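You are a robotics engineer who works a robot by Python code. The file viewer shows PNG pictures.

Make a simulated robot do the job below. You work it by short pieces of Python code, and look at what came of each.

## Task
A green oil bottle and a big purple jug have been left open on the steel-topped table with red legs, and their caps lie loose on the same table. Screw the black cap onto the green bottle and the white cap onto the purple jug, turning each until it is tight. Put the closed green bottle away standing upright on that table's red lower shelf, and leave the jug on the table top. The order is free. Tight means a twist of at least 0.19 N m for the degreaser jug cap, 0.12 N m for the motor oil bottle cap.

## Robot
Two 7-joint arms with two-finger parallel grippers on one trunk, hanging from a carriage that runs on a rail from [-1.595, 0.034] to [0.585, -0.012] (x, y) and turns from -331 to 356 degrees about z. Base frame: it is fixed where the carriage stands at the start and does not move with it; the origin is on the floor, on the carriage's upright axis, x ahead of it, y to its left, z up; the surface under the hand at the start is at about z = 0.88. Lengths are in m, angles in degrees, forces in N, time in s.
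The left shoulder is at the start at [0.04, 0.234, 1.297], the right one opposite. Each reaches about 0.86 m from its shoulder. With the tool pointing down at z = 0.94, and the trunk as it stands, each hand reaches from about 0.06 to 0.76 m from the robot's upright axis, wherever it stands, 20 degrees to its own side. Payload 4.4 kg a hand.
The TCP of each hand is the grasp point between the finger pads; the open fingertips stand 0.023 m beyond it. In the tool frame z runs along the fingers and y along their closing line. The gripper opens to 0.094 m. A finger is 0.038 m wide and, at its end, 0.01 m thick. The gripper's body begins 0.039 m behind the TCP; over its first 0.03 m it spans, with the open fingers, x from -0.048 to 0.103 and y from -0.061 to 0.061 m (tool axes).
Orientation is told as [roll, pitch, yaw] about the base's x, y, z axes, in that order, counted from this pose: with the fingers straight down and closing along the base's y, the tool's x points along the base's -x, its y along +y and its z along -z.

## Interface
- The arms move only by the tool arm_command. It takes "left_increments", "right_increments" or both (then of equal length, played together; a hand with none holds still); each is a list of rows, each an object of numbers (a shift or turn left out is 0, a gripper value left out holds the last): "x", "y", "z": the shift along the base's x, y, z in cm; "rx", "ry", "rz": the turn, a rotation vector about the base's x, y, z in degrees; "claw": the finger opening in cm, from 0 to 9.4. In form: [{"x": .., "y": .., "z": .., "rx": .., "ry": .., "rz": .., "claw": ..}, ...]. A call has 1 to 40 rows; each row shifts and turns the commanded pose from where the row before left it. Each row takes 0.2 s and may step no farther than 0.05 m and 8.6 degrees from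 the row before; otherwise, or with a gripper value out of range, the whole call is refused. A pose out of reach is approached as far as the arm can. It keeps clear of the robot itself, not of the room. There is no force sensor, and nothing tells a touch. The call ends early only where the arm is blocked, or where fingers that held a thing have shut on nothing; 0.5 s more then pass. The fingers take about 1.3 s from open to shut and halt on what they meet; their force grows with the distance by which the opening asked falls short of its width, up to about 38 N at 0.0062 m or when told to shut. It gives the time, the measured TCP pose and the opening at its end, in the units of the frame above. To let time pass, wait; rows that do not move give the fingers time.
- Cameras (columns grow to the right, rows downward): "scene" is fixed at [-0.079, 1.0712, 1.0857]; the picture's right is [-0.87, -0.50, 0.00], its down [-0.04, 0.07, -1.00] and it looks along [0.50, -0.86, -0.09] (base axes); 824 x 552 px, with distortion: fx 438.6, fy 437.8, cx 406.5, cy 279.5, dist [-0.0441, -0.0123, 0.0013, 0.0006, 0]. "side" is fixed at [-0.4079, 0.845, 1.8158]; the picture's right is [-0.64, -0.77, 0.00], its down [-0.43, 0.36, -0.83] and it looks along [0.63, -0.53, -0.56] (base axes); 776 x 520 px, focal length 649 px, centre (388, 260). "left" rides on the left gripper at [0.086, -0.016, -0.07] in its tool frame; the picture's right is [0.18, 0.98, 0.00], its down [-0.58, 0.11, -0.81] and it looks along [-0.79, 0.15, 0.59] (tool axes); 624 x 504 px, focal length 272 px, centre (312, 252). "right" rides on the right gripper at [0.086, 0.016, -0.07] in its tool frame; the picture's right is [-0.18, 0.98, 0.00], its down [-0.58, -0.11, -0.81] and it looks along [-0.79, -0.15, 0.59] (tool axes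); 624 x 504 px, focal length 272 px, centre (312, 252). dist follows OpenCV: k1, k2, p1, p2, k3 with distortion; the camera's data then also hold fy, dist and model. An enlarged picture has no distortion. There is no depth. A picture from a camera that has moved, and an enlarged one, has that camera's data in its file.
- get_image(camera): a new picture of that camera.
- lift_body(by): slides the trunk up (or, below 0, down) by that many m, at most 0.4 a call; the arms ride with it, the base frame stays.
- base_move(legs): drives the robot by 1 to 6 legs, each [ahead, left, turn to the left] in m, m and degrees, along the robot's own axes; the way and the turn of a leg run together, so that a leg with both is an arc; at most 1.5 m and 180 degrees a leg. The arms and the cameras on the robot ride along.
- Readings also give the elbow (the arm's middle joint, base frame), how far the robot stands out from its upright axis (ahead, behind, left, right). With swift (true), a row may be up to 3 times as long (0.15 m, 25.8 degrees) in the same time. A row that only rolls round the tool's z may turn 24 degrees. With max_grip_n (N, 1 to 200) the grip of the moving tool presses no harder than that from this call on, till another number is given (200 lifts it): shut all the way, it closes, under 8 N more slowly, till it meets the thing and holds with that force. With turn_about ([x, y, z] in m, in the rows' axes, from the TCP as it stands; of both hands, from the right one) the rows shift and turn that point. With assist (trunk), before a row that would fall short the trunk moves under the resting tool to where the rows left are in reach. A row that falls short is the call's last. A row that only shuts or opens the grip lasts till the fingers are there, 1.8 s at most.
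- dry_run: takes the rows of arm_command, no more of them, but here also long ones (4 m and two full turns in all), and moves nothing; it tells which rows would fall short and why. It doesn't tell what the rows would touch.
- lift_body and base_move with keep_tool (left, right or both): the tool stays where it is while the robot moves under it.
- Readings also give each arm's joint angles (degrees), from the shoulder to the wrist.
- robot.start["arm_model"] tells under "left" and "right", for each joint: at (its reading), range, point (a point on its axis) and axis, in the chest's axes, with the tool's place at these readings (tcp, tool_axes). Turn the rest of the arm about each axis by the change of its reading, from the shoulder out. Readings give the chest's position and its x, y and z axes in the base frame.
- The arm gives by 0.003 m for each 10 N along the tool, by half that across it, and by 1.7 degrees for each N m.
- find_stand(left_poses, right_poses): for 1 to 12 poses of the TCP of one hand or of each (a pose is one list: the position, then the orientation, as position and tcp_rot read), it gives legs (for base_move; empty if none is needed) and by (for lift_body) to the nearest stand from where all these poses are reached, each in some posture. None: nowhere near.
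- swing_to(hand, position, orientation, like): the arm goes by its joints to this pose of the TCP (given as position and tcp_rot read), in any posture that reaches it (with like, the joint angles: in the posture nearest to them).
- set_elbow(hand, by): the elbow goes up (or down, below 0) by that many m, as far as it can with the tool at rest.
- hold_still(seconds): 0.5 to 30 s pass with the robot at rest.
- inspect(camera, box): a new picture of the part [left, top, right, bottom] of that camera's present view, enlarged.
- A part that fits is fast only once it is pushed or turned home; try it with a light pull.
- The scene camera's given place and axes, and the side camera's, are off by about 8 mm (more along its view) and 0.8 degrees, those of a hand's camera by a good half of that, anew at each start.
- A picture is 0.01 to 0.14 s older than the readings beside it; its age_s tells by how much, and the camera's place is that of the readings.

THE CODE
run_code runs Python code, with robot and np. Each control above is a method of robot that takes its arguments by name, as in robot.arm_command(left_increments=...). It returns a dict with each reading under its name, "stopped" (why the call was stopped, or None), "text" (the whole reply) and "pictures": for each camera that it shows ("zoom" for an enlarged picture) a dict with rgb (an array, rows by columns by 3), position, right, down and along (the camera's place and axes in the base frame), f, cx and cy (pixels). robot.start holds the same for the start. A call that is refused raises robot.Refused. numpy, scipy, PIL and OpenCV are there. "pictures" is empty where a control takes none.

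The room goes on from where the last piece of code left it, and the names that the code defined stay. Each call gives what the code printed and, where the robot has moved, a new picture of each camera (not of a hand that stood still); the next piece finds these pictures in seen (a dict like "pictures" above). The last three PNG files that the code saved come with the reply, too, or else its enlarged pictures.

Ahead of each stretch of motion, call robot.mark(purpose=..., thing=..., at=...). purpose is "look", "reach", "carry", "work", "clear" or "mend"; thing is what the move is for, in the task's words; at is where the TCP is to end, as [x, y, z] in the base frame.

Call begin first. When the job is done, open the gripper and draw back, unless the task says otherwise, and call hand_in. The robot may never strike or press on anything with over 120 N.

Request:
begin()

```text
The code runs in /workdir/runs/start0.
t: 0.0
left_position: [0.355, 0.4286, 1.4086]
left_tcp_rot: [0.0, -0.1, 0.0]
left_opening: 0.094
left_joint angles: [3.7, 122.2, 18.2, 108.7, 127.9, -97.9, 25.6]
left_elbow: [0.0557, 0.5498, 1.5095]
right_position: [0.5376, 0.0415, 1.3643]
right_tcp_rot: [0.0, 0.0, -0.1]
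right_opening: 0.0941
right_joint angles: [104.3, 3.4, -72.6, 68.6, -82.6, 111.9, -111.1]
right_elbow: [0.4022, -0.2285, 1.3999]
trunk travel left (down, up): [-0.434, 0.336]
robot x, y, heading: [0.0018, -0.0023, -0.1]
stands out: [0.589, 0.094, 0.629, 0.304]
chest position: [-0.0007, 0.0002, 1.2967]
chest axes: [[1.0, 0.0, 0.0], [0.0, 1.0, 0.0], [0.0, 0.0, 1.0]]
at 0 s; pictures: scene, right, left, side
```

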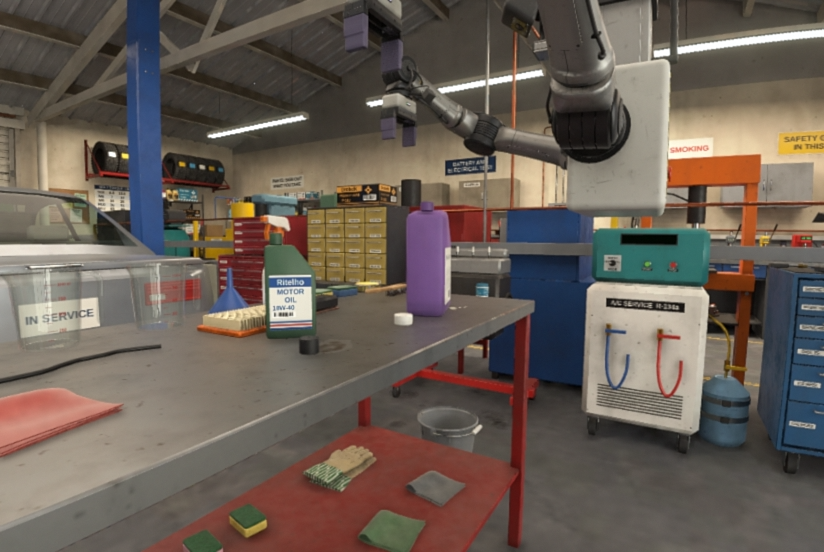

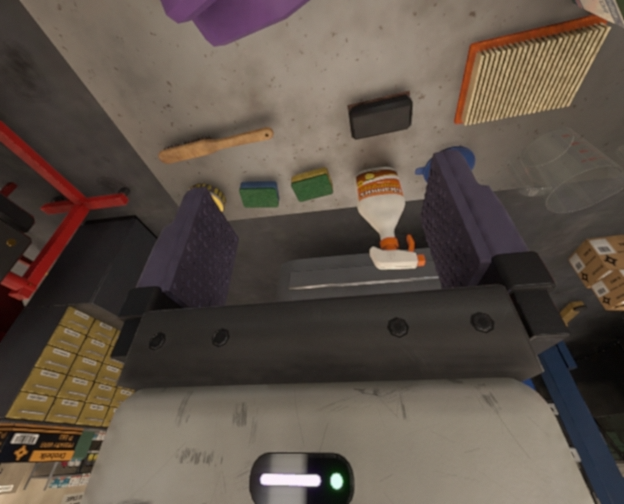

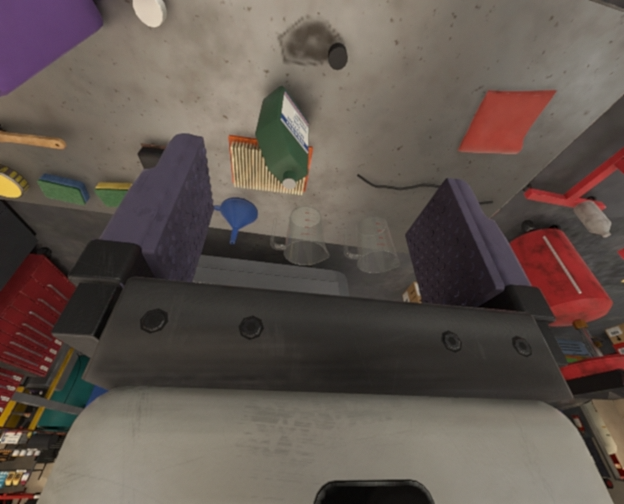

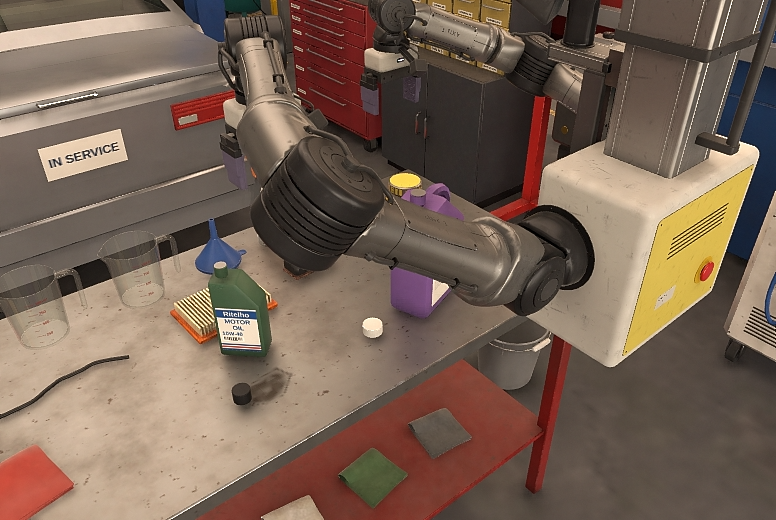

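```python
import json
from PIL import Image
print(robot.start.keys())
print(json.dumps(robot.start['arm_model'],default=str))
for k,p in robot.start['pictures'].items():
    print(k,{a:b for a,b in p.items() if a!='rgb'})
    Image.fromarray(p['rgb']).save(f'/workdir/s0_{k}.jpg')
Z={}
def zoom(cam,box,name):
    r=robot.inspect(camera=cam,box=box)
    p=r['pictures']['zoom']; Z[name]=p
    Image.fromarray(p['rgb']).save(name+'.png')
    print(name,p['rgb'].shape,{a:b for a,b in p.items() if a!='rgb'})
    return p
zoom('scene',[240,190,480,370],'z_sc1')
zoom('side',[170,240,350,420],'z_si1')
zoom('side',[330,170,510,350],'z_si2')
```

```text
dict_keys(['stopped', 'text', 't', 'left_position', 'left_tcp_rot', 'left_opening', 'left_joint angles', 'left_elbow', 'right_position', 'right_tcp_rot', 'right_opening', 'right_joint angles', 'right_elbow', 'trunk travel left (down, up)', 'robot x, y, heading', 'stands out', 'chest position', 'chest axes', 'pictures', 'arm_model'])
{"left": {"at": [3.74, 122.24, 18.21, 108.67, 127.92, -97.93, 25.65], "range": [[-66.0, 170.0], [-23.0, 147.0], [-147.0, 147.0], [2.0, 144.0], [-164.0, 164.0], [-115.0, 115.0], [-172.0, 172.0]], "point": [[0.04, 0.1614, 0.0], [0.04, 0.2344, 0.0], [0.0361, 0.3294, 0.0598], [0.0561, 0.5459, 0.2096], [0.1574, 0.5246, 0.243], [0.355, 0.4298, 0.2736], [0.355, 0.4298, 0.2186]], "axis": [[0.0, -1.0, 0.0], [0.9979, 0.0, 0.0652], [0.0348, -0.8458, -0.5323], [0.3642, 0.5068, -0.7814], [-0.8929, 0.4286, -0.1381], [-0.4328, -0.9015, 0.0001], [-0.0001, 0.0002, 1.0]], "slides": [false, false, false, false, false, false, false], "tcp": [0.355, 0.4297, 0.1116], "tool_axes": [[-1.0, 0.0, -0.0001], [0.0, 1.0, -0.0002], [0.0001, -0.0002, -1.0]]}, "right": {"at": [104.35, 3.37, -72.62, 68.62, -82.57, 111.88, -111.07], "range":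 [[-66.0, 170.0], [-23.0, 147.0], [-147.0, 147.0], [2.0, 144.0], [-164.0, 164.0], [-115.0, 115.0], [-172.0, 172.0]], "point": [[0.04, -0.1614, 0.0], [0.04, -0.2343, 0.0], [0.1487, -0.241, 0.0278], [0.4016, -0.2266, 0.1021], [0.4648, -0.149, 0.1447], [0.5388, 0.0426, 0.2272], [0.5387, 0.0426, 0.1722]], "axis": [[0.0, -1.0, 0.0], [0.2478, 0.0, -0.9688], [0.9671, -0.0588, 0.2474], [-0.2535, -0.2982, 0.9202], [0.3342, 0.8657, 0.3726], [-0.9329, 0.3601, 0.0002], [-0.0002, 0.0001, -1.0]], "slides": [false, false, false, false, false, false, false], "tcp": [0.5387, 0.0426, 0.0652], "tool_axes": [[-1.0, 0.0005, 0.0002], [0.0005, 1.0, 0.0001], [-0.0002, 0.0001, -1.0]]}}
scene {'position': array([-0.079 ,  1.0712,  1.0857]), 'right': array([-0.8652, -0.5015,  0.    ]), 'down': array([-0.0434,  0.0748, -0.9963]), 'along': array([ 0.4996, -0.8619, -0.0865]), 'f': 438.6, 'cx': 406.5, 'cy': 279.5, 'fy': 437.8, 'dist': array([-0.0441, -0.0123,  0.0013,  0.0006,  0.    ]), 'model': 'radial', 'age_s': 0.039}
right {'position': array([0.4538, 0.0595, 1.4329]), 'right': array([ 1.843e-01,  9.829e-01, -9.000e-04]), 'down': array([ 0.5814, -0.1084,  0.8064]), 'along': array([ 0.7925, -0.1491, -0.5914]), 'f': 271.8, 'cx': 312.0, 'cy': 252.0, 'age_s': 0.028}
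left {'position': array([0.269 , 0.4135, 1.4787]), 'right': array([-1.846e-01,  9.828e-01,  1.000e-04]), 'down': array([0.5817, 0.1092, 0.806 ]), 'along': array([ 0.7922,  0.1488, -0.5918]), 'f': 271.8, 'cx': 312.0, 'cy': 252.0, 'age_s': 0.029}
side {'position': array([-0.4079,  0.845 ,  1.8158]), 'right': array([-0.6439, -0.7651,  0.    ]), 'down': array([-0.4302,  0.362 , -0.827 ]), 'along': array([ 0.6328, -0.5325, -0.5622]), 'f': 649.1, 'cx': 388.0, 'cy': 260.0, 'age_s': 0.029}
z_sc1 (549, 824, 3) {'position': array([-0.079 ,  1.0712,  1.0857]), 'right': array([-0.8652, -0.5015,  0.    ]), 'down': array([-0.0434,  0.0748, -0.9963]), 'along': array([ 0.4996, -0.8619, -0.0865]), 'f': 1323.7, 'cx': 554.5, 'cy': 273.4, 'age_s': 0.039}
z_si1 (520, 776, 3) {'position': array([-0.4079,  0.845 ,  1.8158]), 'right': array([-0.6439, -0.7651,  0.    ]), 'down': array([-0.4302,  0.362 , -0.827 ]), 'along': array([ 0.6328, -0.5325, -0.5622]), 'f': 1875.2, 'cx': 757.8, 'cy': 57.8, 'age_s': 0.029}
z_si2 (520, 776, 3) {'position': array([-0.4079,  0.845 ,  1.8158]), 'right': array([-0.6439, -0.7651,  0.    ]), 'down': array([-0.4302,  0.362 , -0.827 ]), 'along': array([ 0.6328, -0.5325, -0.5622]), 'f': 1875.2, 'cx': 295.6, 'cy': 260.0, 'age_s': 0.029}
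at 0 s; pictures: z_sc1.png, z_si1.png, z_si2.png
```

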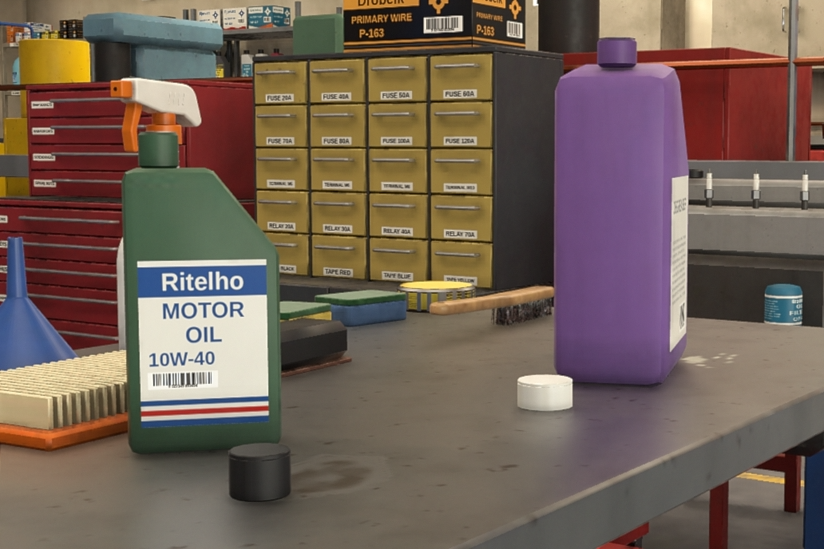

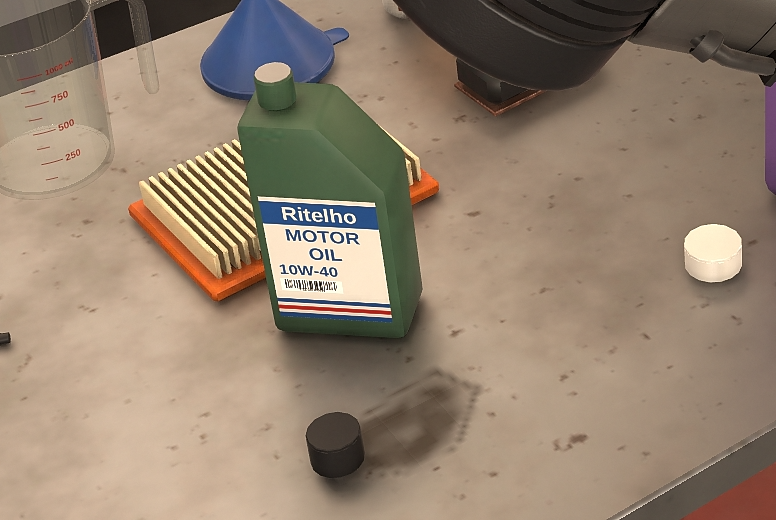

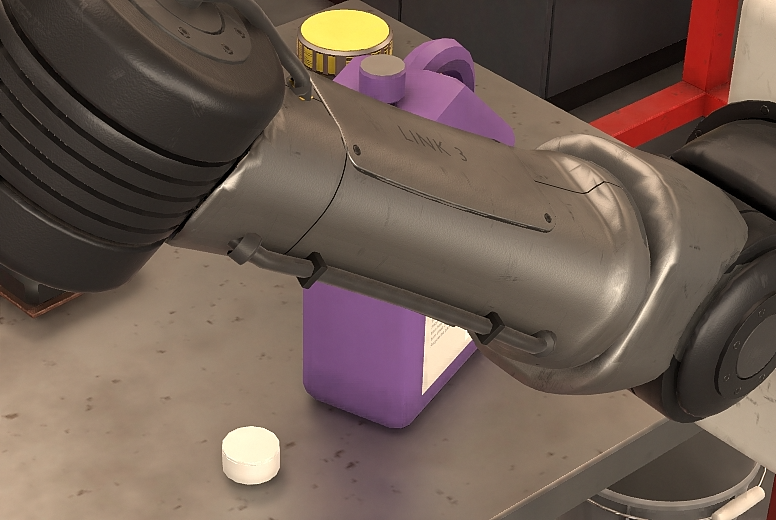

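```python
zoom('left',[230,20,400,200],'z_l1')
zoom('left',[0,0,200,160],'z_l2')
zoom('right',[130,0,350,170],'z_r1')
```

```text
z_l1 (504, 624, 3) {'position': array([0.269 , 0.4135, 1.4787]), 'right': array([-1.846e-01,  9.828e-01,  1.000e-04]), 'down': array([0.5817, 0.1092, 0.806 ]), 'along': array([ 0.7922,  0.1488, -0.5918]), 'f': 761.1, 'cx': 303.6, 'cy': 649.6, 'age_s': 0.029}
z_l2 (504, 624, 3) {'position': array([0.269 , 0.4135, 1.4787]), 'right': array([-1.846e-01,  9.828e-01,  1.000e-04]), 'down': array([0.5817, 0.1092, 0.806 ]), 'along': array([ 0.7922,  0.1488, -0.5918]), 'f': 848.1, 'cx': 973.4, 'cy': 786.2, 'age_s': 0.029}
z_r1 (504, 624, 3) {'position': array([0.4538, 0.0595, 1.4329]), 'right': array([ 1.843e-01,  9.829e-01, -9.000e-04]), 'down': array([ 0.5814, -0.1084,  0.8064]), 'along': array([ 0.7925, -0.1491, -0.5914]), 'f': 771.0, 'cx': 516.2, 'cy': 714.8, 'age_s': 0.028}
at 0 s; pictures: z_l1.png, z_l2.png, z_r1.png
```

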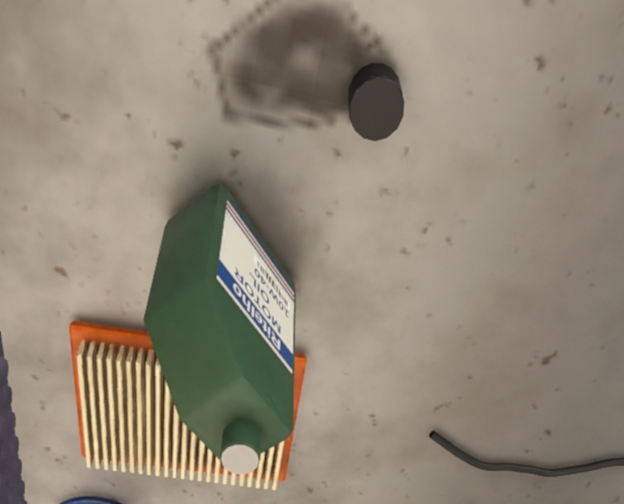

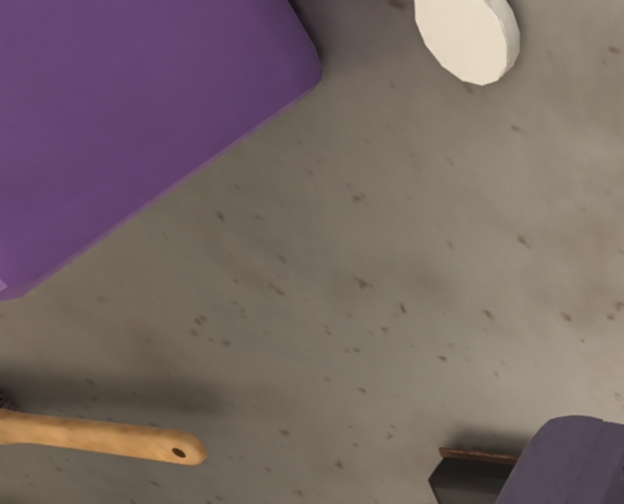

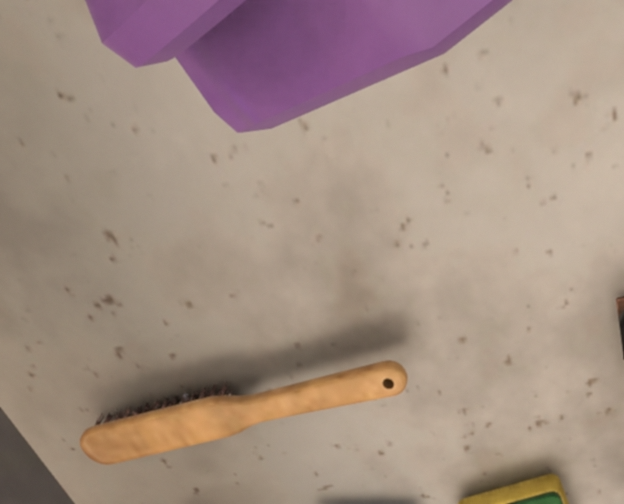

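```python
zoom('scene',[130,280,550,552],'z_sc2')
zoom('side',[160,290,600,520],'z_si3')
zoom('scene',[0,300,380,552],'z_sc3')
```

```text
z_sc2 (549, 824, 3) {'position': array([-0.079 ,  1.0712,  1.0857]), 'right': array([-0.8652, -0.5015,  0.    ]), 'down': array([-0.0434,  0.0748, -0.9963]), 'along': array([ 0.4996, -0.8619, -0.0865]), 'f': 827.0, 'cx': 546.9, 'cy': 4.9, 'age_s': 0.039}
z_si3 (520, 776, 3) {'position': array([-0.4079,  0.845 ,  1.8158]), 'right': array([-0.6439, -0.7651,  0.    ]), 'down': array([-0.4302,  0.362 , -0.827 ]), 'along': array([ 0.6328, -0.5325, -0.5622]), 'f': 1144.8, 'cx': 402.1, 'cy': 61.5, 'age_s': 0.029}
z_sc3 (549, 824, 3) {'position': array([-0.079 ,  1.0712,  1.0857]), 'right': array([-0.8652, -0.5015,  0.    ]), 'down': array([-0.0434,  0.0748, -0.9963]), 'along': array([ 0.4996, -0.8619, -0.0865]), 'f': 854.1, 'cx': 875.5, 'cy': -38.2, 'age_s': 0.039}
at 0 s; pictures: z_sc2.png, z_si3.png, z_sc3.png
```

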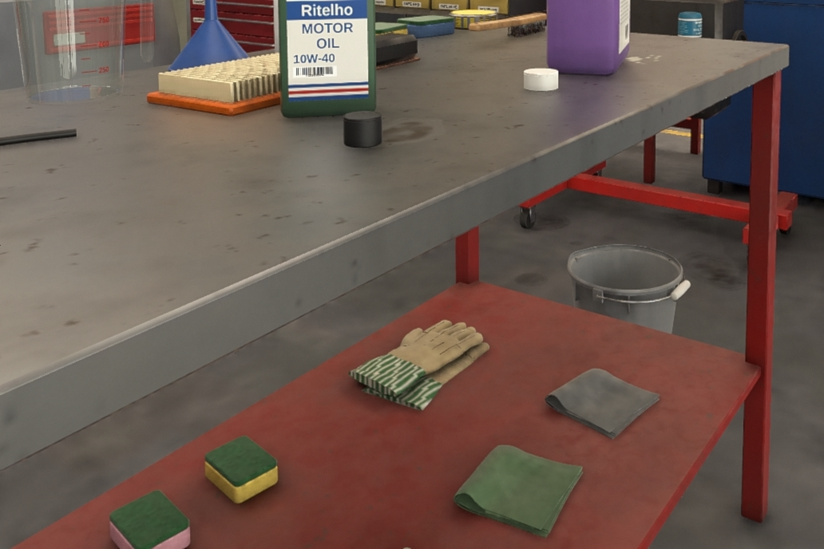

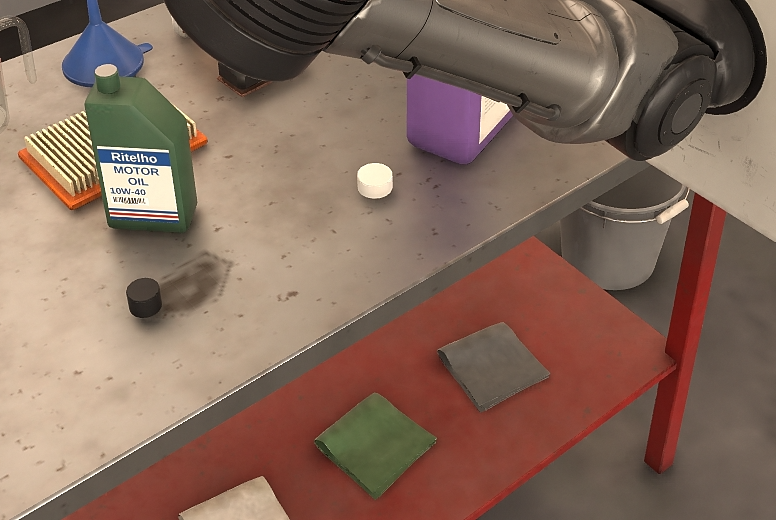

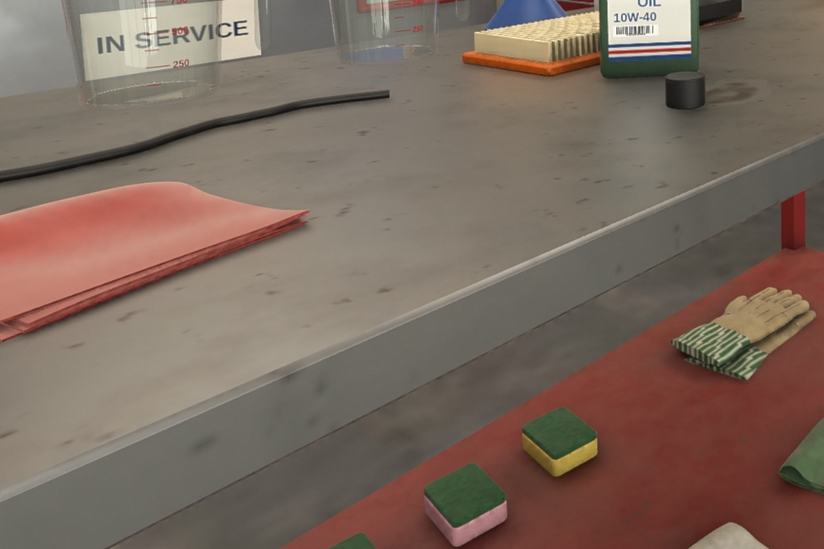

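```python
import cv2
from scipy.spatial.transform import Rotation as Rot
from scipy.optimize import least_squares
np.set_printoptions(precision=4,suppress=True,linewidth=160)
for k,p in robot.start['pictures'].items(): Z[k]=p
def ray(p,uv):
    if isinstance(p,str): p=Z[p]
    if 'dist' in p and p['dist'] is not None:
        K=np.array([[p['f'],0,p['cx']],[0,p.get('fy',p['f']),p['cy']],[0,0,1]])
        x,y=cv2.undistortPoints(np.array([[uv]],float),K,np.array(p['dist']))[0,0]
    else:
        x=(uv[0]-p['cx'])/p['f'];y=(uv[1]-p['cy'])/p['f']
    d=p['along']+x*p['right']+y*p['down']
    return np.array(p['position'],float),d/np.linalg.norm(d)
def proj(p,X):
    if isinstance(p,str): p=Z[p]
    X=np.asarray(X,float)-p['position']
    c=np.stack([X@p['right'],X@p['down'],X@p['along']],-1)
    if 'dist' in p and p['dist'] is not None:
        K=np.array([[p['f'],0,p['cx']],[0,p.get('fy',p['f']),p['cy']],[0,0,1]])
        return cv2.projectPoints(c.reshape(-1,3),np.zeros(3),np.zeros(3),K,np.array(p['dist']))[0].reshape(c.shape[:-1]+(2,))
    return np.stack([p['cx']+p['f']*c[...,0]/c[...,2],p['cy']+p['f']*c[...,1]/c[...,2]],-1)
def onz(p,uv,z):
    o,d=ray(p,uv); return o+d*(z-o[2])/d[2]
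def tri(*obs):
    A=np.zeros((3,3));b=np.zeros(3);R=[ray(p,uv) for p,uv in obs]
    for o,d in R:
        M=np.eye(3)-np.outer(d,d);A+=M;b+=M@o
    X=np.linalg.solve(A,b)
    return X,np.array([np.linalg.norm(np.cross(X-o,d)) for o,d in R])
print('black top',tri(('z_sc1',(259.5,451)),('z_si1',(333.5,430)),('z_l1',(376.5,109))))
print('white top',tri(('z_sc1',(545,379)),('z_si1',(713,241)),('z_si2',(251,443)),('z_l2',(462,32))))
print('green neck',tri(('z_sc1',(158,132)),('z_si1',(273,72)),('z_l1',(240,458))))
print('jug neck',tri(('z_sc1',(617,39)),('z_si2',(382,65))))
print('shelf corner',tri(('z_sc2',(760,367)),('z_si3',(677,362))))
print('grey cloth',tri(('z_sc2',(659,396)),('z_si3',(550,373))))
print('grey cloth2',tri(('z_sc2',(613,438)),('z_si3',(482,411))))
print('green cloth',tri(('z_sc2',(582,468)),('z_si3',(436,439))))
print('green cloth2',tri(('z_sc2',(547,536)),('z_si3',(376,498))))
print('leg foot',tri(('z_sc2',(761,522)),('z_si3',(660,474))))
print('cable end',tri(('z_sc3',(389,94)),('z_si1',(9,338)),('z_l1',(432,434))))
print('filter corner',tri(('z_sc3',(549,68)),('z_si1',(219,294)),('z_l1',(306,355))))
```

```text
black top (array([0.4488, 0.4936, 0.9157]), array([0.0059, 0.0046, 0.0048]))
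white top (array([0.4411, 0.1769, 0.9136]), array([0.0061, 0.0031, 0.0033, 0.0056]))
green neck (array([0.5892, 0.4329, 1.1019]), array([0.0062, 0.0042, 0.0052]))
jug neck (array([0.4509, 0.0453, 1.1871]), array([0.0025, 0.0025]))
shelf corner (array([ 0.3038, -0.3615,  0.3032]), array([0.0025, 0.0025]))
grey cloth (array([ 0.4237, -0.1768,  0.3069]), array([0.0022, 0.0022]))
grey cloth2 (array([ 0.4429, -0.0383,  0.3026]), array([0.0025, 0.0025]))
green cloth (array([0.4466, 0.0583, 0.309 ]), array([0.0025, 0.0025]))
green cloth2 (array([0.4271, 0.1951, 0.3034]), array([0.0016, 0.0016]))
leg foot (array([ 0.2954, -0.3641,  0.0067]), array([0.0033, 0.0033]))
cable end (array([0.7004, 0.6175, 0.8933]), array([0.0064, 0.005 , 0.0047]))
filter corner (array([0.6394, 0.4847, 0.8998]), array([0.0087, 0.0063, 0.0064]))
at 0 s; pictures: none, as the robot has not moved
```

```python
zoom('scene',[360,195,500,330],'z_sc4')
zoom('scene',[230,235,360,360],'z_sc5')
zoom('side',[370,165,500,252],'z_si4')
```

```text
z_sc4 (549, 824, 3) {'position': array([-0.079 ,  1.0712,  1.0857]), 'right': array([-0.8652, -0.5015,  0.    ]), 'down': array([-0.0434,  0.0748, -0.9963]), 'along': array([ 0.4996, -0.8619, -0.0865]), 'f': 1775.7, 'cx': 316.2, 'cy': 344.2, 'age_s': 0.039}
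z_sc5 (549, 824, 3) {'position': array([-0.079 ,  1.0712,  1.0857]), 'right': array([-0.8652, -0.5015,  0.    ]), 'down': array([-0.0434,  0.0748, -0.9963]), 'along': array([ 0.4996, -0.8619, -0.0865]), 'f': 1907.5, 'cx': 900.6, 'cy': 195.8, 'age_s': 0.039}
z_si4 (520, 776, 3) {'position': array([-0.4079,  0.845 ,  1.8158]), 'right': array([-0.6439, -0.7651,  0.    ]), 'down': array([-0.4302,  0.362 , -0.827 ]), 'along': array([ 0.6328, -0.5325, -0.5622]), 'f': 3874.7, 'cx': 107.4, 'cy': 567.4, 'age_s': 0.029}
at 0 s; pictures: z_sc4.png, z_sc5.png, z_si4.png
```

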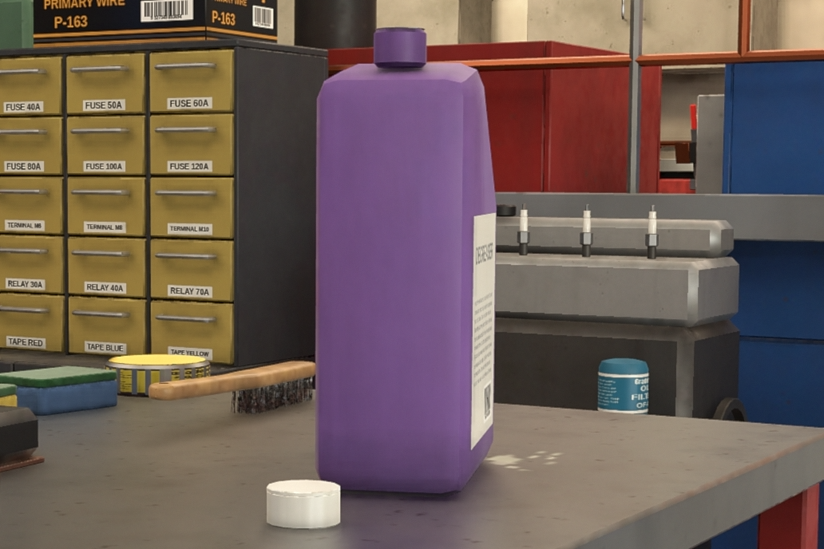

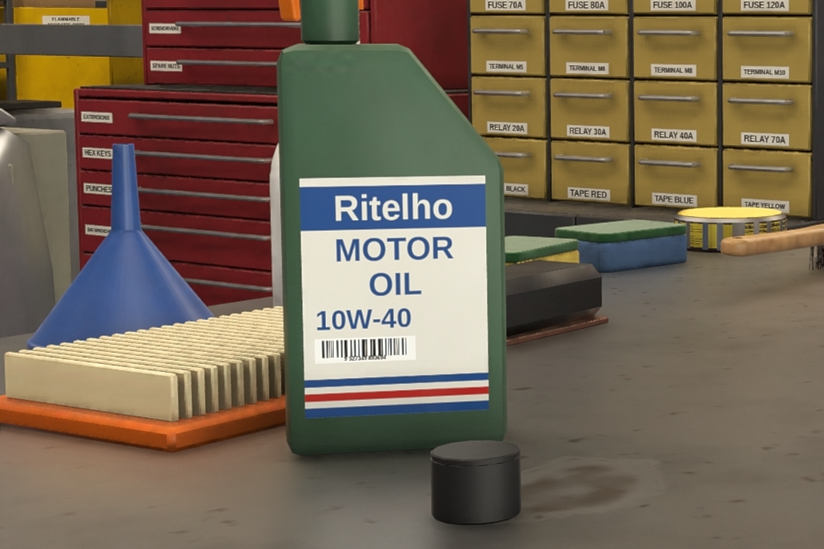

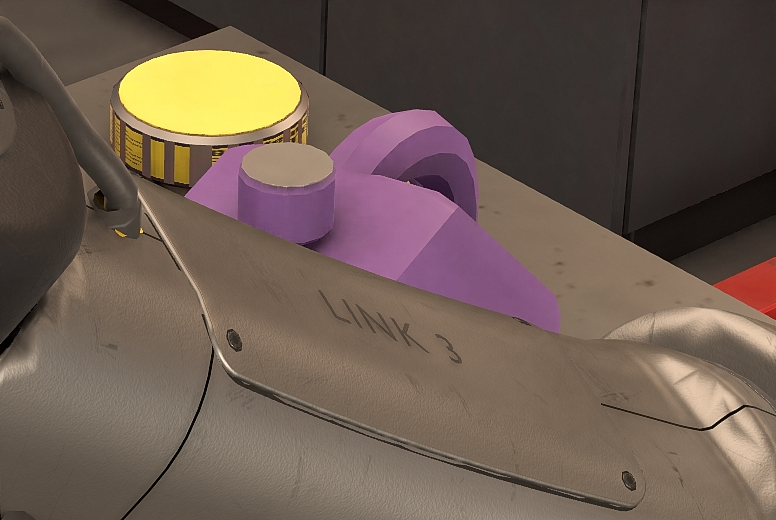

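```python
zoom('scene',[310,0,450,150],'z_sc6')
zoom('side',[330,35,460,122],'z_si5')
zoom('side',[180,110,310,197],'z_si6')
```

```text
z_sc6 (549, 824, 3) {'position': array([-0.079 ,  1.0712,  1.0857]), 'right': array([-0.8652, -0.5015,  0.    ]), 'down': array([-0.0434,  0.0748, -0.9963]), 'along': array([ 0.4996, -0.8619, -0.0865]), 'f': 1530.9, 'cx': 507.6, 'cy': 1004.6, 'age_s': 0.039}
z_si5 (520, 776, 3) {'position': array([-0.4079,  0.845 ,  1.8158]), 'right': array([-0.6439, -0.7651,  0.    ]), 'down': array([-0.4302,  0.362 , -0.827 ]), 'along': array([ 0.6328, -0.5325, -0.5622]), 'f': 3874.7, 'cx': 346.2, 'cy': 1343.4, 'age_s': 0.029}
z_si6 (520, 776, 3) {'position': array([-0.4079,  0.845 ,  1.8158]), 'right': array([-0.6439, -0.7651,  0.    ]), 'down': array([-0.4302,  0.362 , -0.827 ]), 'along': array([ 0.6328, -0.5325, -0.5622]), 'f': 3874.7, 'cx': 1241.6, 'cy': 895.7, 'age_s': 0.029}
at 0 s; pictures: z_sc6.png, z_si5.png, z_si6.png
```

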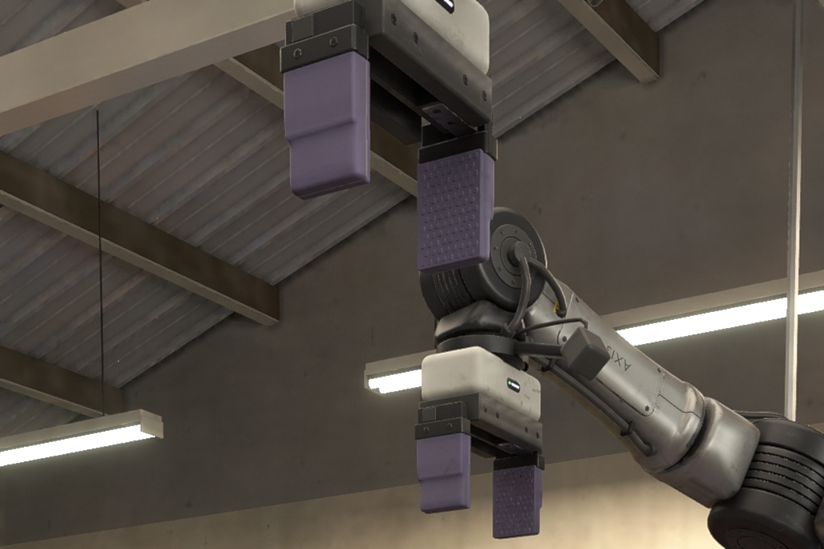

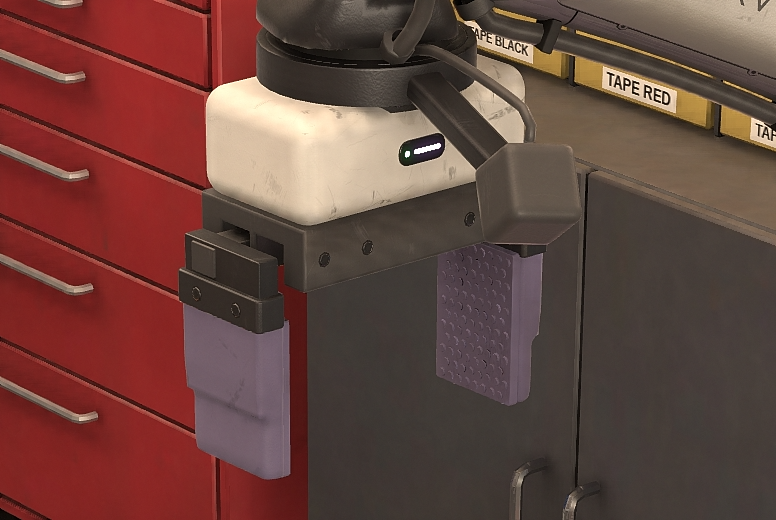

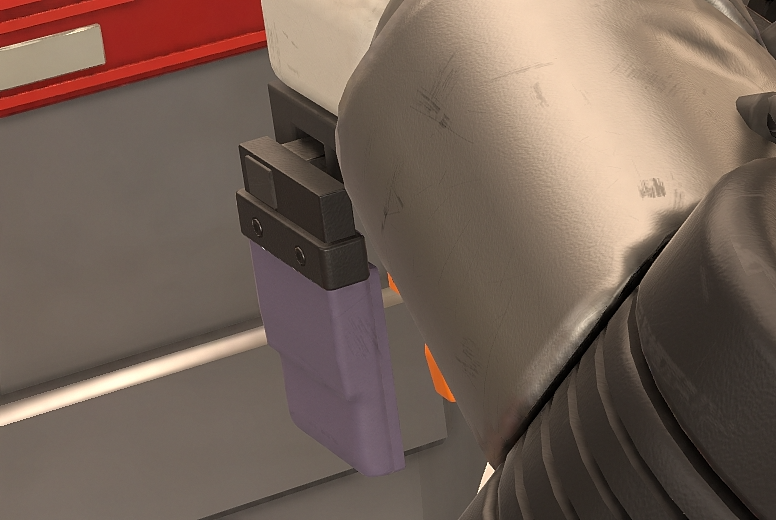

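```python
R0=np.diag([-1.,1,-1])
def Rtool(rot): return Rot.from_euler('xyz',rot,degrees=True).as_matrix()@R0
def rot_of(R): return Rot.from_matrix(R@R0).as_euler('xyz',degrees=True)
S0=robot.start
CAM={k:k for k in ['scene','side','left','right']}
for k in Z:
    if k.startswith('z_sc'):CAM[k]='scene'
    if k.startswith('z_si'):CAM[k]='side'
    if k.startswith('z_l'):CAM[k]='left'
    if k.startswith('z_r'):CAM[k]='right'
ERR={k:np.zeros(6) for k in ['scene','side','left','right']}
def corr(name,err=None):
    p=dict(Z[name]); e=(err or ERR)[CAM[name]]
    Rm=np.stack([p['right'],p['down'],p['along']],1)
    p['position']=p['position']+Rm@e[3:]
    Rm=Rm@Rot.from_rotvec(e[:3]).as_matrix()
    p['right'],p['down'],p['along']=Rm.T
    return p
def zoom(cam,box,name,save=True):
    r=robot.inspect(camera=cam,box=[int(b) for b in box])
    p=r['pictures']['zoom']; Z[name]=p; CAM[name]=cam
    if save: Image.fromarray(p['rgb']).save(name+'.png')
    return p
def rect(name,x0,x1,y0,y1,z=0.88,res=0.001):
    p=corr(name)
    xs=np.arange(x1,x0,-res); ys=np.arange(y1,y0,-res)
    G=np.stack(list(np.meshgrid(xs,ys,indexing='ij'))+[np.full((len(xs),len(ys)),z)],-1)
    uv=proj(p,G).astype(np.float32)
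    uv[((G-p['position'])@p['along'])<0.01]=-10
    return cv2.remap(p['rgb'],uv[...,0],uv[...,1],cv2.INTER_CUBIC)
zoom('side',[60,330,320,504],'z_si7',False)
zoom('side',[200,280,460,454],'z_si8',False)
zoom('left',[150,0,400,200],'z_l3',False)
zoom('left',[330,0,624,237],'z_l4',False)
zoom('right',[330,0,624,237],'z_r2',False)
a=np.hstack([rect('side',0.25,0.95,-0.1,0.8),rect('left',0.25,0.95,-0.1,0.8)])
Image.fromarray(a).save('a.png')
a=np.hstack([rect('right',0.25,1.15,-0.45,0.55),])
Image.fromarray(a).save('b.png')
```

```text
at 0 s; pictures: a.png, b.png
```

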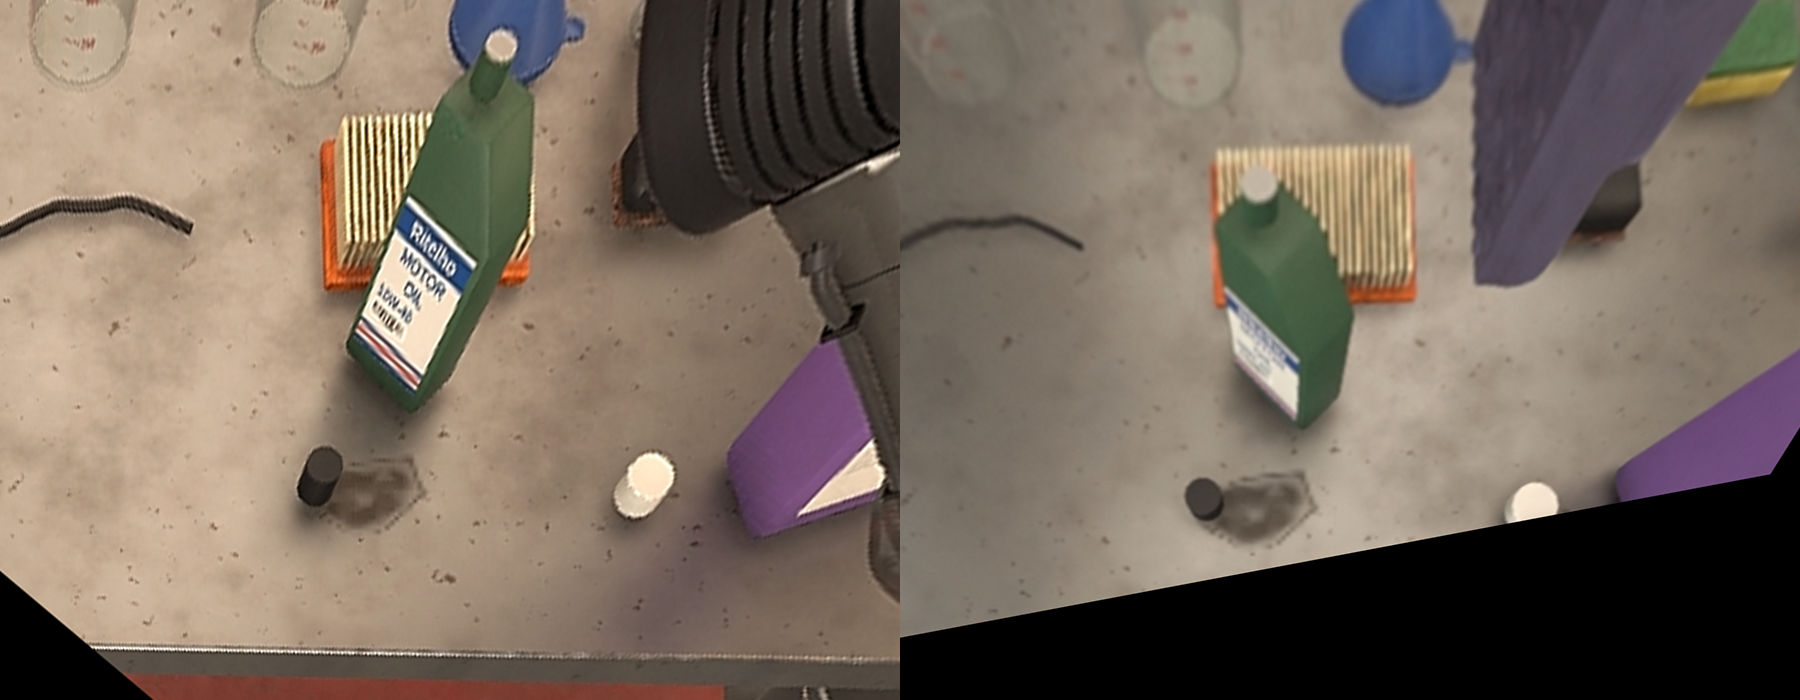

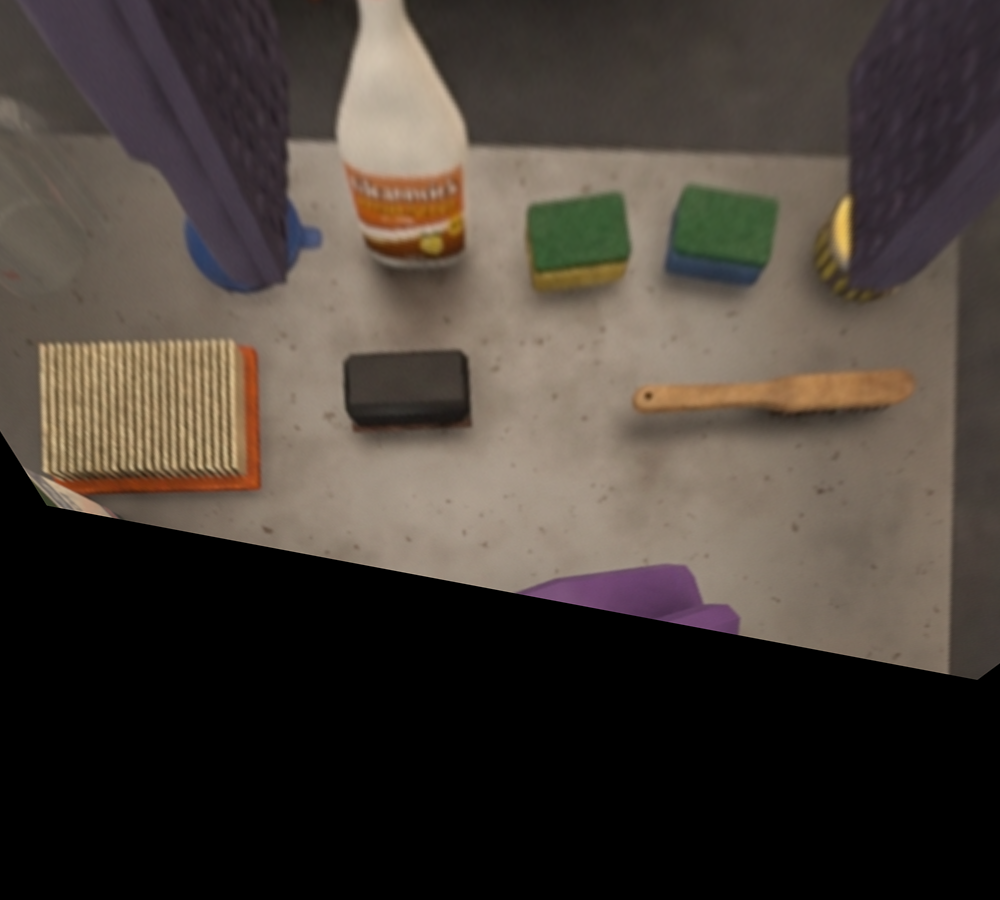

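```python
GX=(0.30,1.0,-0.39,0.85)
def g2w(r,c,z): return np.array([GX[1]-r*0.001,GX[3]-c*0.001,z])
def feat(name,z):
    im=rect(name,*GX,z=z); g=cv2.cvtColor(im,cv2.COLOR_RGB2GRAY).astype(np.float32)
    hsv=cv2.cvtColor(cv2.medianBlur(im,11),cv2.COLOR_RGB2HSV)
    m=((hsv[...,1]<85)&(hsv[...,2]>75)&(hsv[...,2]<228)&((hsv[...,0]<35)|(hsv[...,0]>172))).astype(np.uint8)
    gm=cv2.medianBlur(g.astype(np.uint8),11).astype(np.float32)
    e=np.hypot(cv2.Sobel(gm,cv2.CV_32F,1,0),cv2.Sobel(gm,cv2.CV_32F,0,1))
    m[e>60]=0
    l=np.log(g+10); f=cv2.GaussianBlur(l,(0,0),1.5)-cv2.GaussianBlur(l,(0,0),6)
    m[np.abs(f)>0.3]=0
    return f,m
def match(n1,n2,z=0.88,S=28,H=22,thr=0.7,step=25):
    f1,m1=feat(n1,z);f2,m2=feat(n2,z);out=[]
    for r in range(H+S,f1.shape[0]-H-S,step):
        for c in range(H+S,f1.shape[1]-H-S,step):
            if not m1[r-H-4:r+H+5,c-H-4:c+H+5].all() or not m2[r,c]: continue
            t=f1[r-H:r+H+1,c-H:c+H+1]
            res=cv2.matchTemplate(f2[r-H-S:r+H+S+1,c-H-S:c+H+S+1],t,cv2.TM_CCOEFF_NORMED)
            i,j=np.unravel_index(res.argmax(),res.shape)
            if res[i,j]<thr or i in(0,2*S) or j in(0,2*S): continue
            r2,c2=r+i-S,c+j-S
            if not m2[r2-H:r2+H+1,c2-H:c2+H+1].all(): continue
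            di=0.5*(res[i-1,j]-res[i+1,j])/(res[i-1,j]-2*res[i,j]+res[i+1,j]); dj=0.5*(res[i,j-1]-res[i,j+1])/(res[i,j-1]-2*res[i,j]+res[i,j+1])
            out.append(((n1,proj(corr(n1),g2w(r,c,z))),(n2,proj(corr(n2),g2w(r2+di,c2+dj,z))),(i-S+di,j-S+dj)))
    if out: print(n1,n2,len(out),np.median([o[2] for o in out],0),np.std([o[2] for o in out],0))
    else: print(n1,n2,0)
    return [o[:2] for o in out]
PL=[]
for a,b in [('z_si7','z_l3'),('z_si7','z_l4'),('z_si8','z_l3'),('z_si8','z_l2'),('z_l2','z_r1'),('z_si8','z_r2'),('z_l2','z_r2'),('left','right')]:
    PL+=match(a,b,thr=0.65)
FREE={
'black':[('z_sc1',(259.5,451)),('z_sc5',(475,452)),('z_si1',(333.5,430)),('z_l1',(376.5,109))],
'white':[('z_sc1',(545,379)),('z_sc4',(303.5,487)),('z_si1',(713,241)),('z_si2',(251,443))],
'gneck':[('z_sc1',(158,132)),('z_si1',(273,72)),('z_l1',(240,458))],
'jneck':[('z_sc4',(400,30)),('z_si4',(287.5,164.5))],
'shelfc':[('z_sc2',(760,367)),('z_si3',(677,362))],
'gc1':[('z_sc2',(659,396)),('z_si3',(550,373))],
'gc2':[('z_sc2',(613,438)),('z_si3',(482,411))],
'gr1':[('z_sc2',(582,468)),('z_si3',(436,439))],
'gr2':[('z_sc2',(547,536)),('z_si3',(376,498))],
'foot':[('z_sc2',(761,522)),('z_si3',(660,474))],
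'cable':[('z_sc3',(389,94)),('z_si1',(9,338)),('z_l1',(432,434))],
'labTL':[('z_sc5',(299.5,178)),('z_si1',(258,196.5)),('z_l1',(293,374))],
'labTR':[('z_sc5',(485,176)),('z_si1',(375.5,202.5)),('z_l1',(217,279))],
'labBL':[('z_sc5',(305,419)),('z_si1',(279.5,316.5))],
'labBR':[('z_sc5',(489,417.5)),('z_si1',(391.5,323)),('z_l1',(227,200))],
'hole':[('z_l2',(179,452)),('z_r1',(388,383.5))],
'tin':[('z_sc4',(158,361)),('z_si4',(210,92))],
}
def pose(r,h): return np.array(r[h+'_position'],float),Rtool(r[h+'_tcp_rot'])
PL0,PR0=pose(S0,'left'),pose(S0,'right')
# tool points: key, hand pose, picture, pixel
TOOL=[('f-',PL0,'z_sc6',(297.5,52.5)),('f+',PL0,'z_sc6',(333,42)),('f-',PR0,'z_sc6',(426,429)),('f+',PR0,'z_sc6',(450,427)),
('f-',PR0,'z_si5',(196,294.5)),('f+',PR0,'z_si5',(235,310.5)),('f-',PL0,'z_si6',(257.5,227.5)),('f+',PL0,'z_si6',(300.5,256)),
('e+',PR0,'z_si5',(324.5,260)),('g+',PR0,'z_si5',(367.5,247.5)),('g-',PR0,'z_si5',(470,219)),
('e+',PL0,'z_sc6',(393,19)),('g+',PL0,'z_sc6',(416,39)),('g-',PL0,'z_sc6',(467,82)),('e-',PL0,'z_sc6',(484,96)),
('e+',PL0,'left',(521.5,346)),('g+',PL0,'left',(452,341.5)),('g-',PL0,'left',(251,327.5)),('e-',PL0,'left',(153.5,321)),
('e+',PR0,'right',(483,322.5)),('g+',PR0,'right',(398.5,327)),('g-',PR0,'right',(221,337.5)),('e-',PR0,'right',(157,340.5))]
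TP0=np.array([0.009,0.066,-0.03,0.02,0.048,0.025,-0.046])
def tp(k,t):
    s=1 if k[1]=='+' else -1
    return {'f':np.array([s*t[0],t[1],t[2]]),'e':np.array([t[3],s*t[4],t[6]]),'g':np.array([t[3],s*t[5],t[6]])}[k[0]]
CN=['scene','side','left','right']
def BA(verbose=True):
    global ERR,ZT,PTS,TPF
    keys=list(FREE)
    x0=np.concatenate([ERR[c] for c in CN]+[[0.88],TP0]+[tri(*[(corr(n),uv) for n,uv in FREE[k]])[0] for k in keys])
    names=set(n for k in keys for n,_ in FREE[k])|set(t[2] for t in TOOL)|set(o[0] for m in PL for o in m)
    grp={}
    for (a,u),(b,v) in PL: grp.setdefault((a,b),[]).append(np.r_[u,v])
    grp={k:np.array(v) for k,v in grp.items()}
    def sg(n): return Z[n]['f']*(0.0018 if CAM[n] in('left','right') else 0.0007)
    def res(x,parts=False):
        err={c:x[6*i:6*i+6] for i,c in enumerate(CN)}; zt=x[24]; t=x[25:32]; P=x[32:].reshape(-1,3)
        C={n:corr(n,err) for n in names}; r1=[];r2=[];r3=[];r4=[]
        for c in CN:
            s=1 if c in('scene','side') else 0.6
            r1+=list(err[c][:3]/np.radians(0.5*s))+list(err[c][3:]/(np.array([.005,.005,.009])*s))
        r1.append((zt-0.88)/0.005); r1+=list((t-TP0)/0.02)
        for k,X in zip(keys,P):
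            for n,uv in FREE[k]: r2+=list((proj(C[n],X)-uv)/sg(n))
        for k,(p,R),n,uv in TOOL: r3+=list((proj(C[n],p+R@tp(k,t))-uv)/(sg(n)*(1.5 if CAM[n] in('scene','side') else 3)))
        for (a,b),M in grp.items():
            p=C[a]; d=p['along']+((M[:,0:1]-p['cx'])*p['right']+(M[:,1:2]-p['cy'])*p['down'])/p['f']
            X=p['position']+d*(zt-p['position'][2])/d[:,2:3]
            r4+=list(((proj(C[b],X)-M[:,2:])/(sg(b)*max(1,np.sqrt(len(M)/8)))).ravel())
        return (r1,r2,r3,r4) if parts else np.concatenate([r1,r2,r3,r4])
    s=least_squares(res,x0,loss='soft_l1',x_scale=0.005)
    x=s.x; ERR={c:x[6*i:6*i+6] for i,c in enumerate(CN)}; ZT=x[24]; TPF=x[25:32]; PTS=dict(zip(keys,x[32:].reshape(-1,3)))
    sd=np.sqrt(np.diag(np.linalg.inv(s.jac.T@s.jac)))
    for c in CN: print(c,np.degrees(ERR[c][:3]),ERR[c][3:]*1000)
    print('zt',ZT,sd[24],'tp',TPF,'rms',[np.sqrt(np.mean(np.square(r))).round(2) for r in res(x,True)])
    if verbose:
        for i,k in enumerate(keys): print(k,PTS[k],sd[32+3*i:35+3*i]*1000)
    return res(x,True)
rr=BA(); print(np.array(rr[2]).round(1))
for h,P in (('left',PL0),('right',PR0)): print(h,P[1].T@(Z[h]['position']-P[0]))
```

```text
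z_si7 z_l3 50 [13.3471 -8.4291] [0.7953 0.388 ]
z_si7 z_l4 91 [12.6982 -8.7826] [0.8668 0.6588]
z_si8 z_l3 41 [14.3329 -9.1457] [0.6514 0.2761]
z_si8 z_l2 17 [14.6641 -9.7325] [3.4947 8.4802]
z_l2 z_r1 28 [-12.5562  -1.7389] [1.9687 2.3976]
z_si8 z_r2 7 [  2.687  -11.3538] [0.5103 0.5933]
z_l2 z_r2 9 [-12.6096  -1.7955] [1.5066 6.7971]
left right 59 [-12.7189  -1.838 ] [0.8424 1.0802]
scene [-0.3057  0.1998 -0.209 ] [-0.6142  1.1473  8.6381]
side [-0.0544  0.1076 -0.0223] [-2.9769  0.7801  0.1919]
left [-0.3889 -0.1341 -0.2766] [-5.5477  1.1573  5.5256]
right [-0.4322 -0.262  -0.3046] [-5.1105 -0.7447 -5.0854]
zt 0.880946017682392 0.0024980988223627393 tp [ 0.0098  0.0626 -0.0328  0.0261  0.0399  0.0219 -0.0484] rms [np.float64(0.74), np.float64(0.42), np.float64(0.44), np.float64(1.46)]
black [0.4563 0.4878 0.9079] [1.6962 0.9407 2.5136]
white [0.4494 0.1679 0.9037] [1.8604 1.5385 2.5718]
gneck [0.5972 0.4268 1.0956] [1.723  0.8362 2.3545]
jneck [0.4538 0.0397 1.18  ] [1.6717 1.9593 2.3376]
shelfc [ 0.3    -0.3618  0.2996] [3.3056 4.9592 5.4292]
gc1 [ 0.4193 -0.1764  0.3039] [3.561  4.2783 5.2327]
gc2 [ 0.4381 -0.0371  0.3012] [3.5653 3.7354 5.1233]
gr1 [0.4415 0.0599 0.3085] [3.5502 3.422  5.0454]
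gr2 [0.4212 0.1972 0.3045] [3.5325 3.101  5.0944]
foot [ 0.29   -0.3627  0.0053] [4.0332 6.1078 7.4554]
cable [0.7094 0.6117 0.8858] [2.566  1.3228 2.7214]
labTL [0.5864 0.4577 1.0119] [1.8516 0.9335 2.4281]
labTR [0.5294 0.3993 1.0114] [1.7184 0.9133 2.3969]
labBL [0.586  0.4584 0.9021] [2.4354 1.44   2.6485]
labBR [0.5319 0.3983 0.898 ] [2.2324 1.1028 2.5998]
hole [ 0.7345 -0.0962  0.9198] [3.1321 2.42   3.7439]
tin [ 0.8982 -0.3233  0.9117] [4.5216 4.5901 3.4444]
[-0.1  0.8  0.2  0.1  0.2 -0.2 -0.4 -1.3  0.2 -0.7  0.1 -0.6 -0.2  0.4 -0.4  0.4 -0.1 -0.7  0.  -0.6  0.3 -0.6  0.2  0.3 -0.2 -0.4 -0.6 -0.6  0.7  0.8  0.1
  0.3 -0.5 -0.  -0.1 -0.2  0.4 -0.4  0.2 -0.2  0.1  0.1 -0.3 -0.2  0.   0.2]
left [ 0.0859 -0.0151 -0.0702]
right [ 0.0838  0.0179 -0.0686]
at 0 s; pictures: none, as the robot has not moved
```

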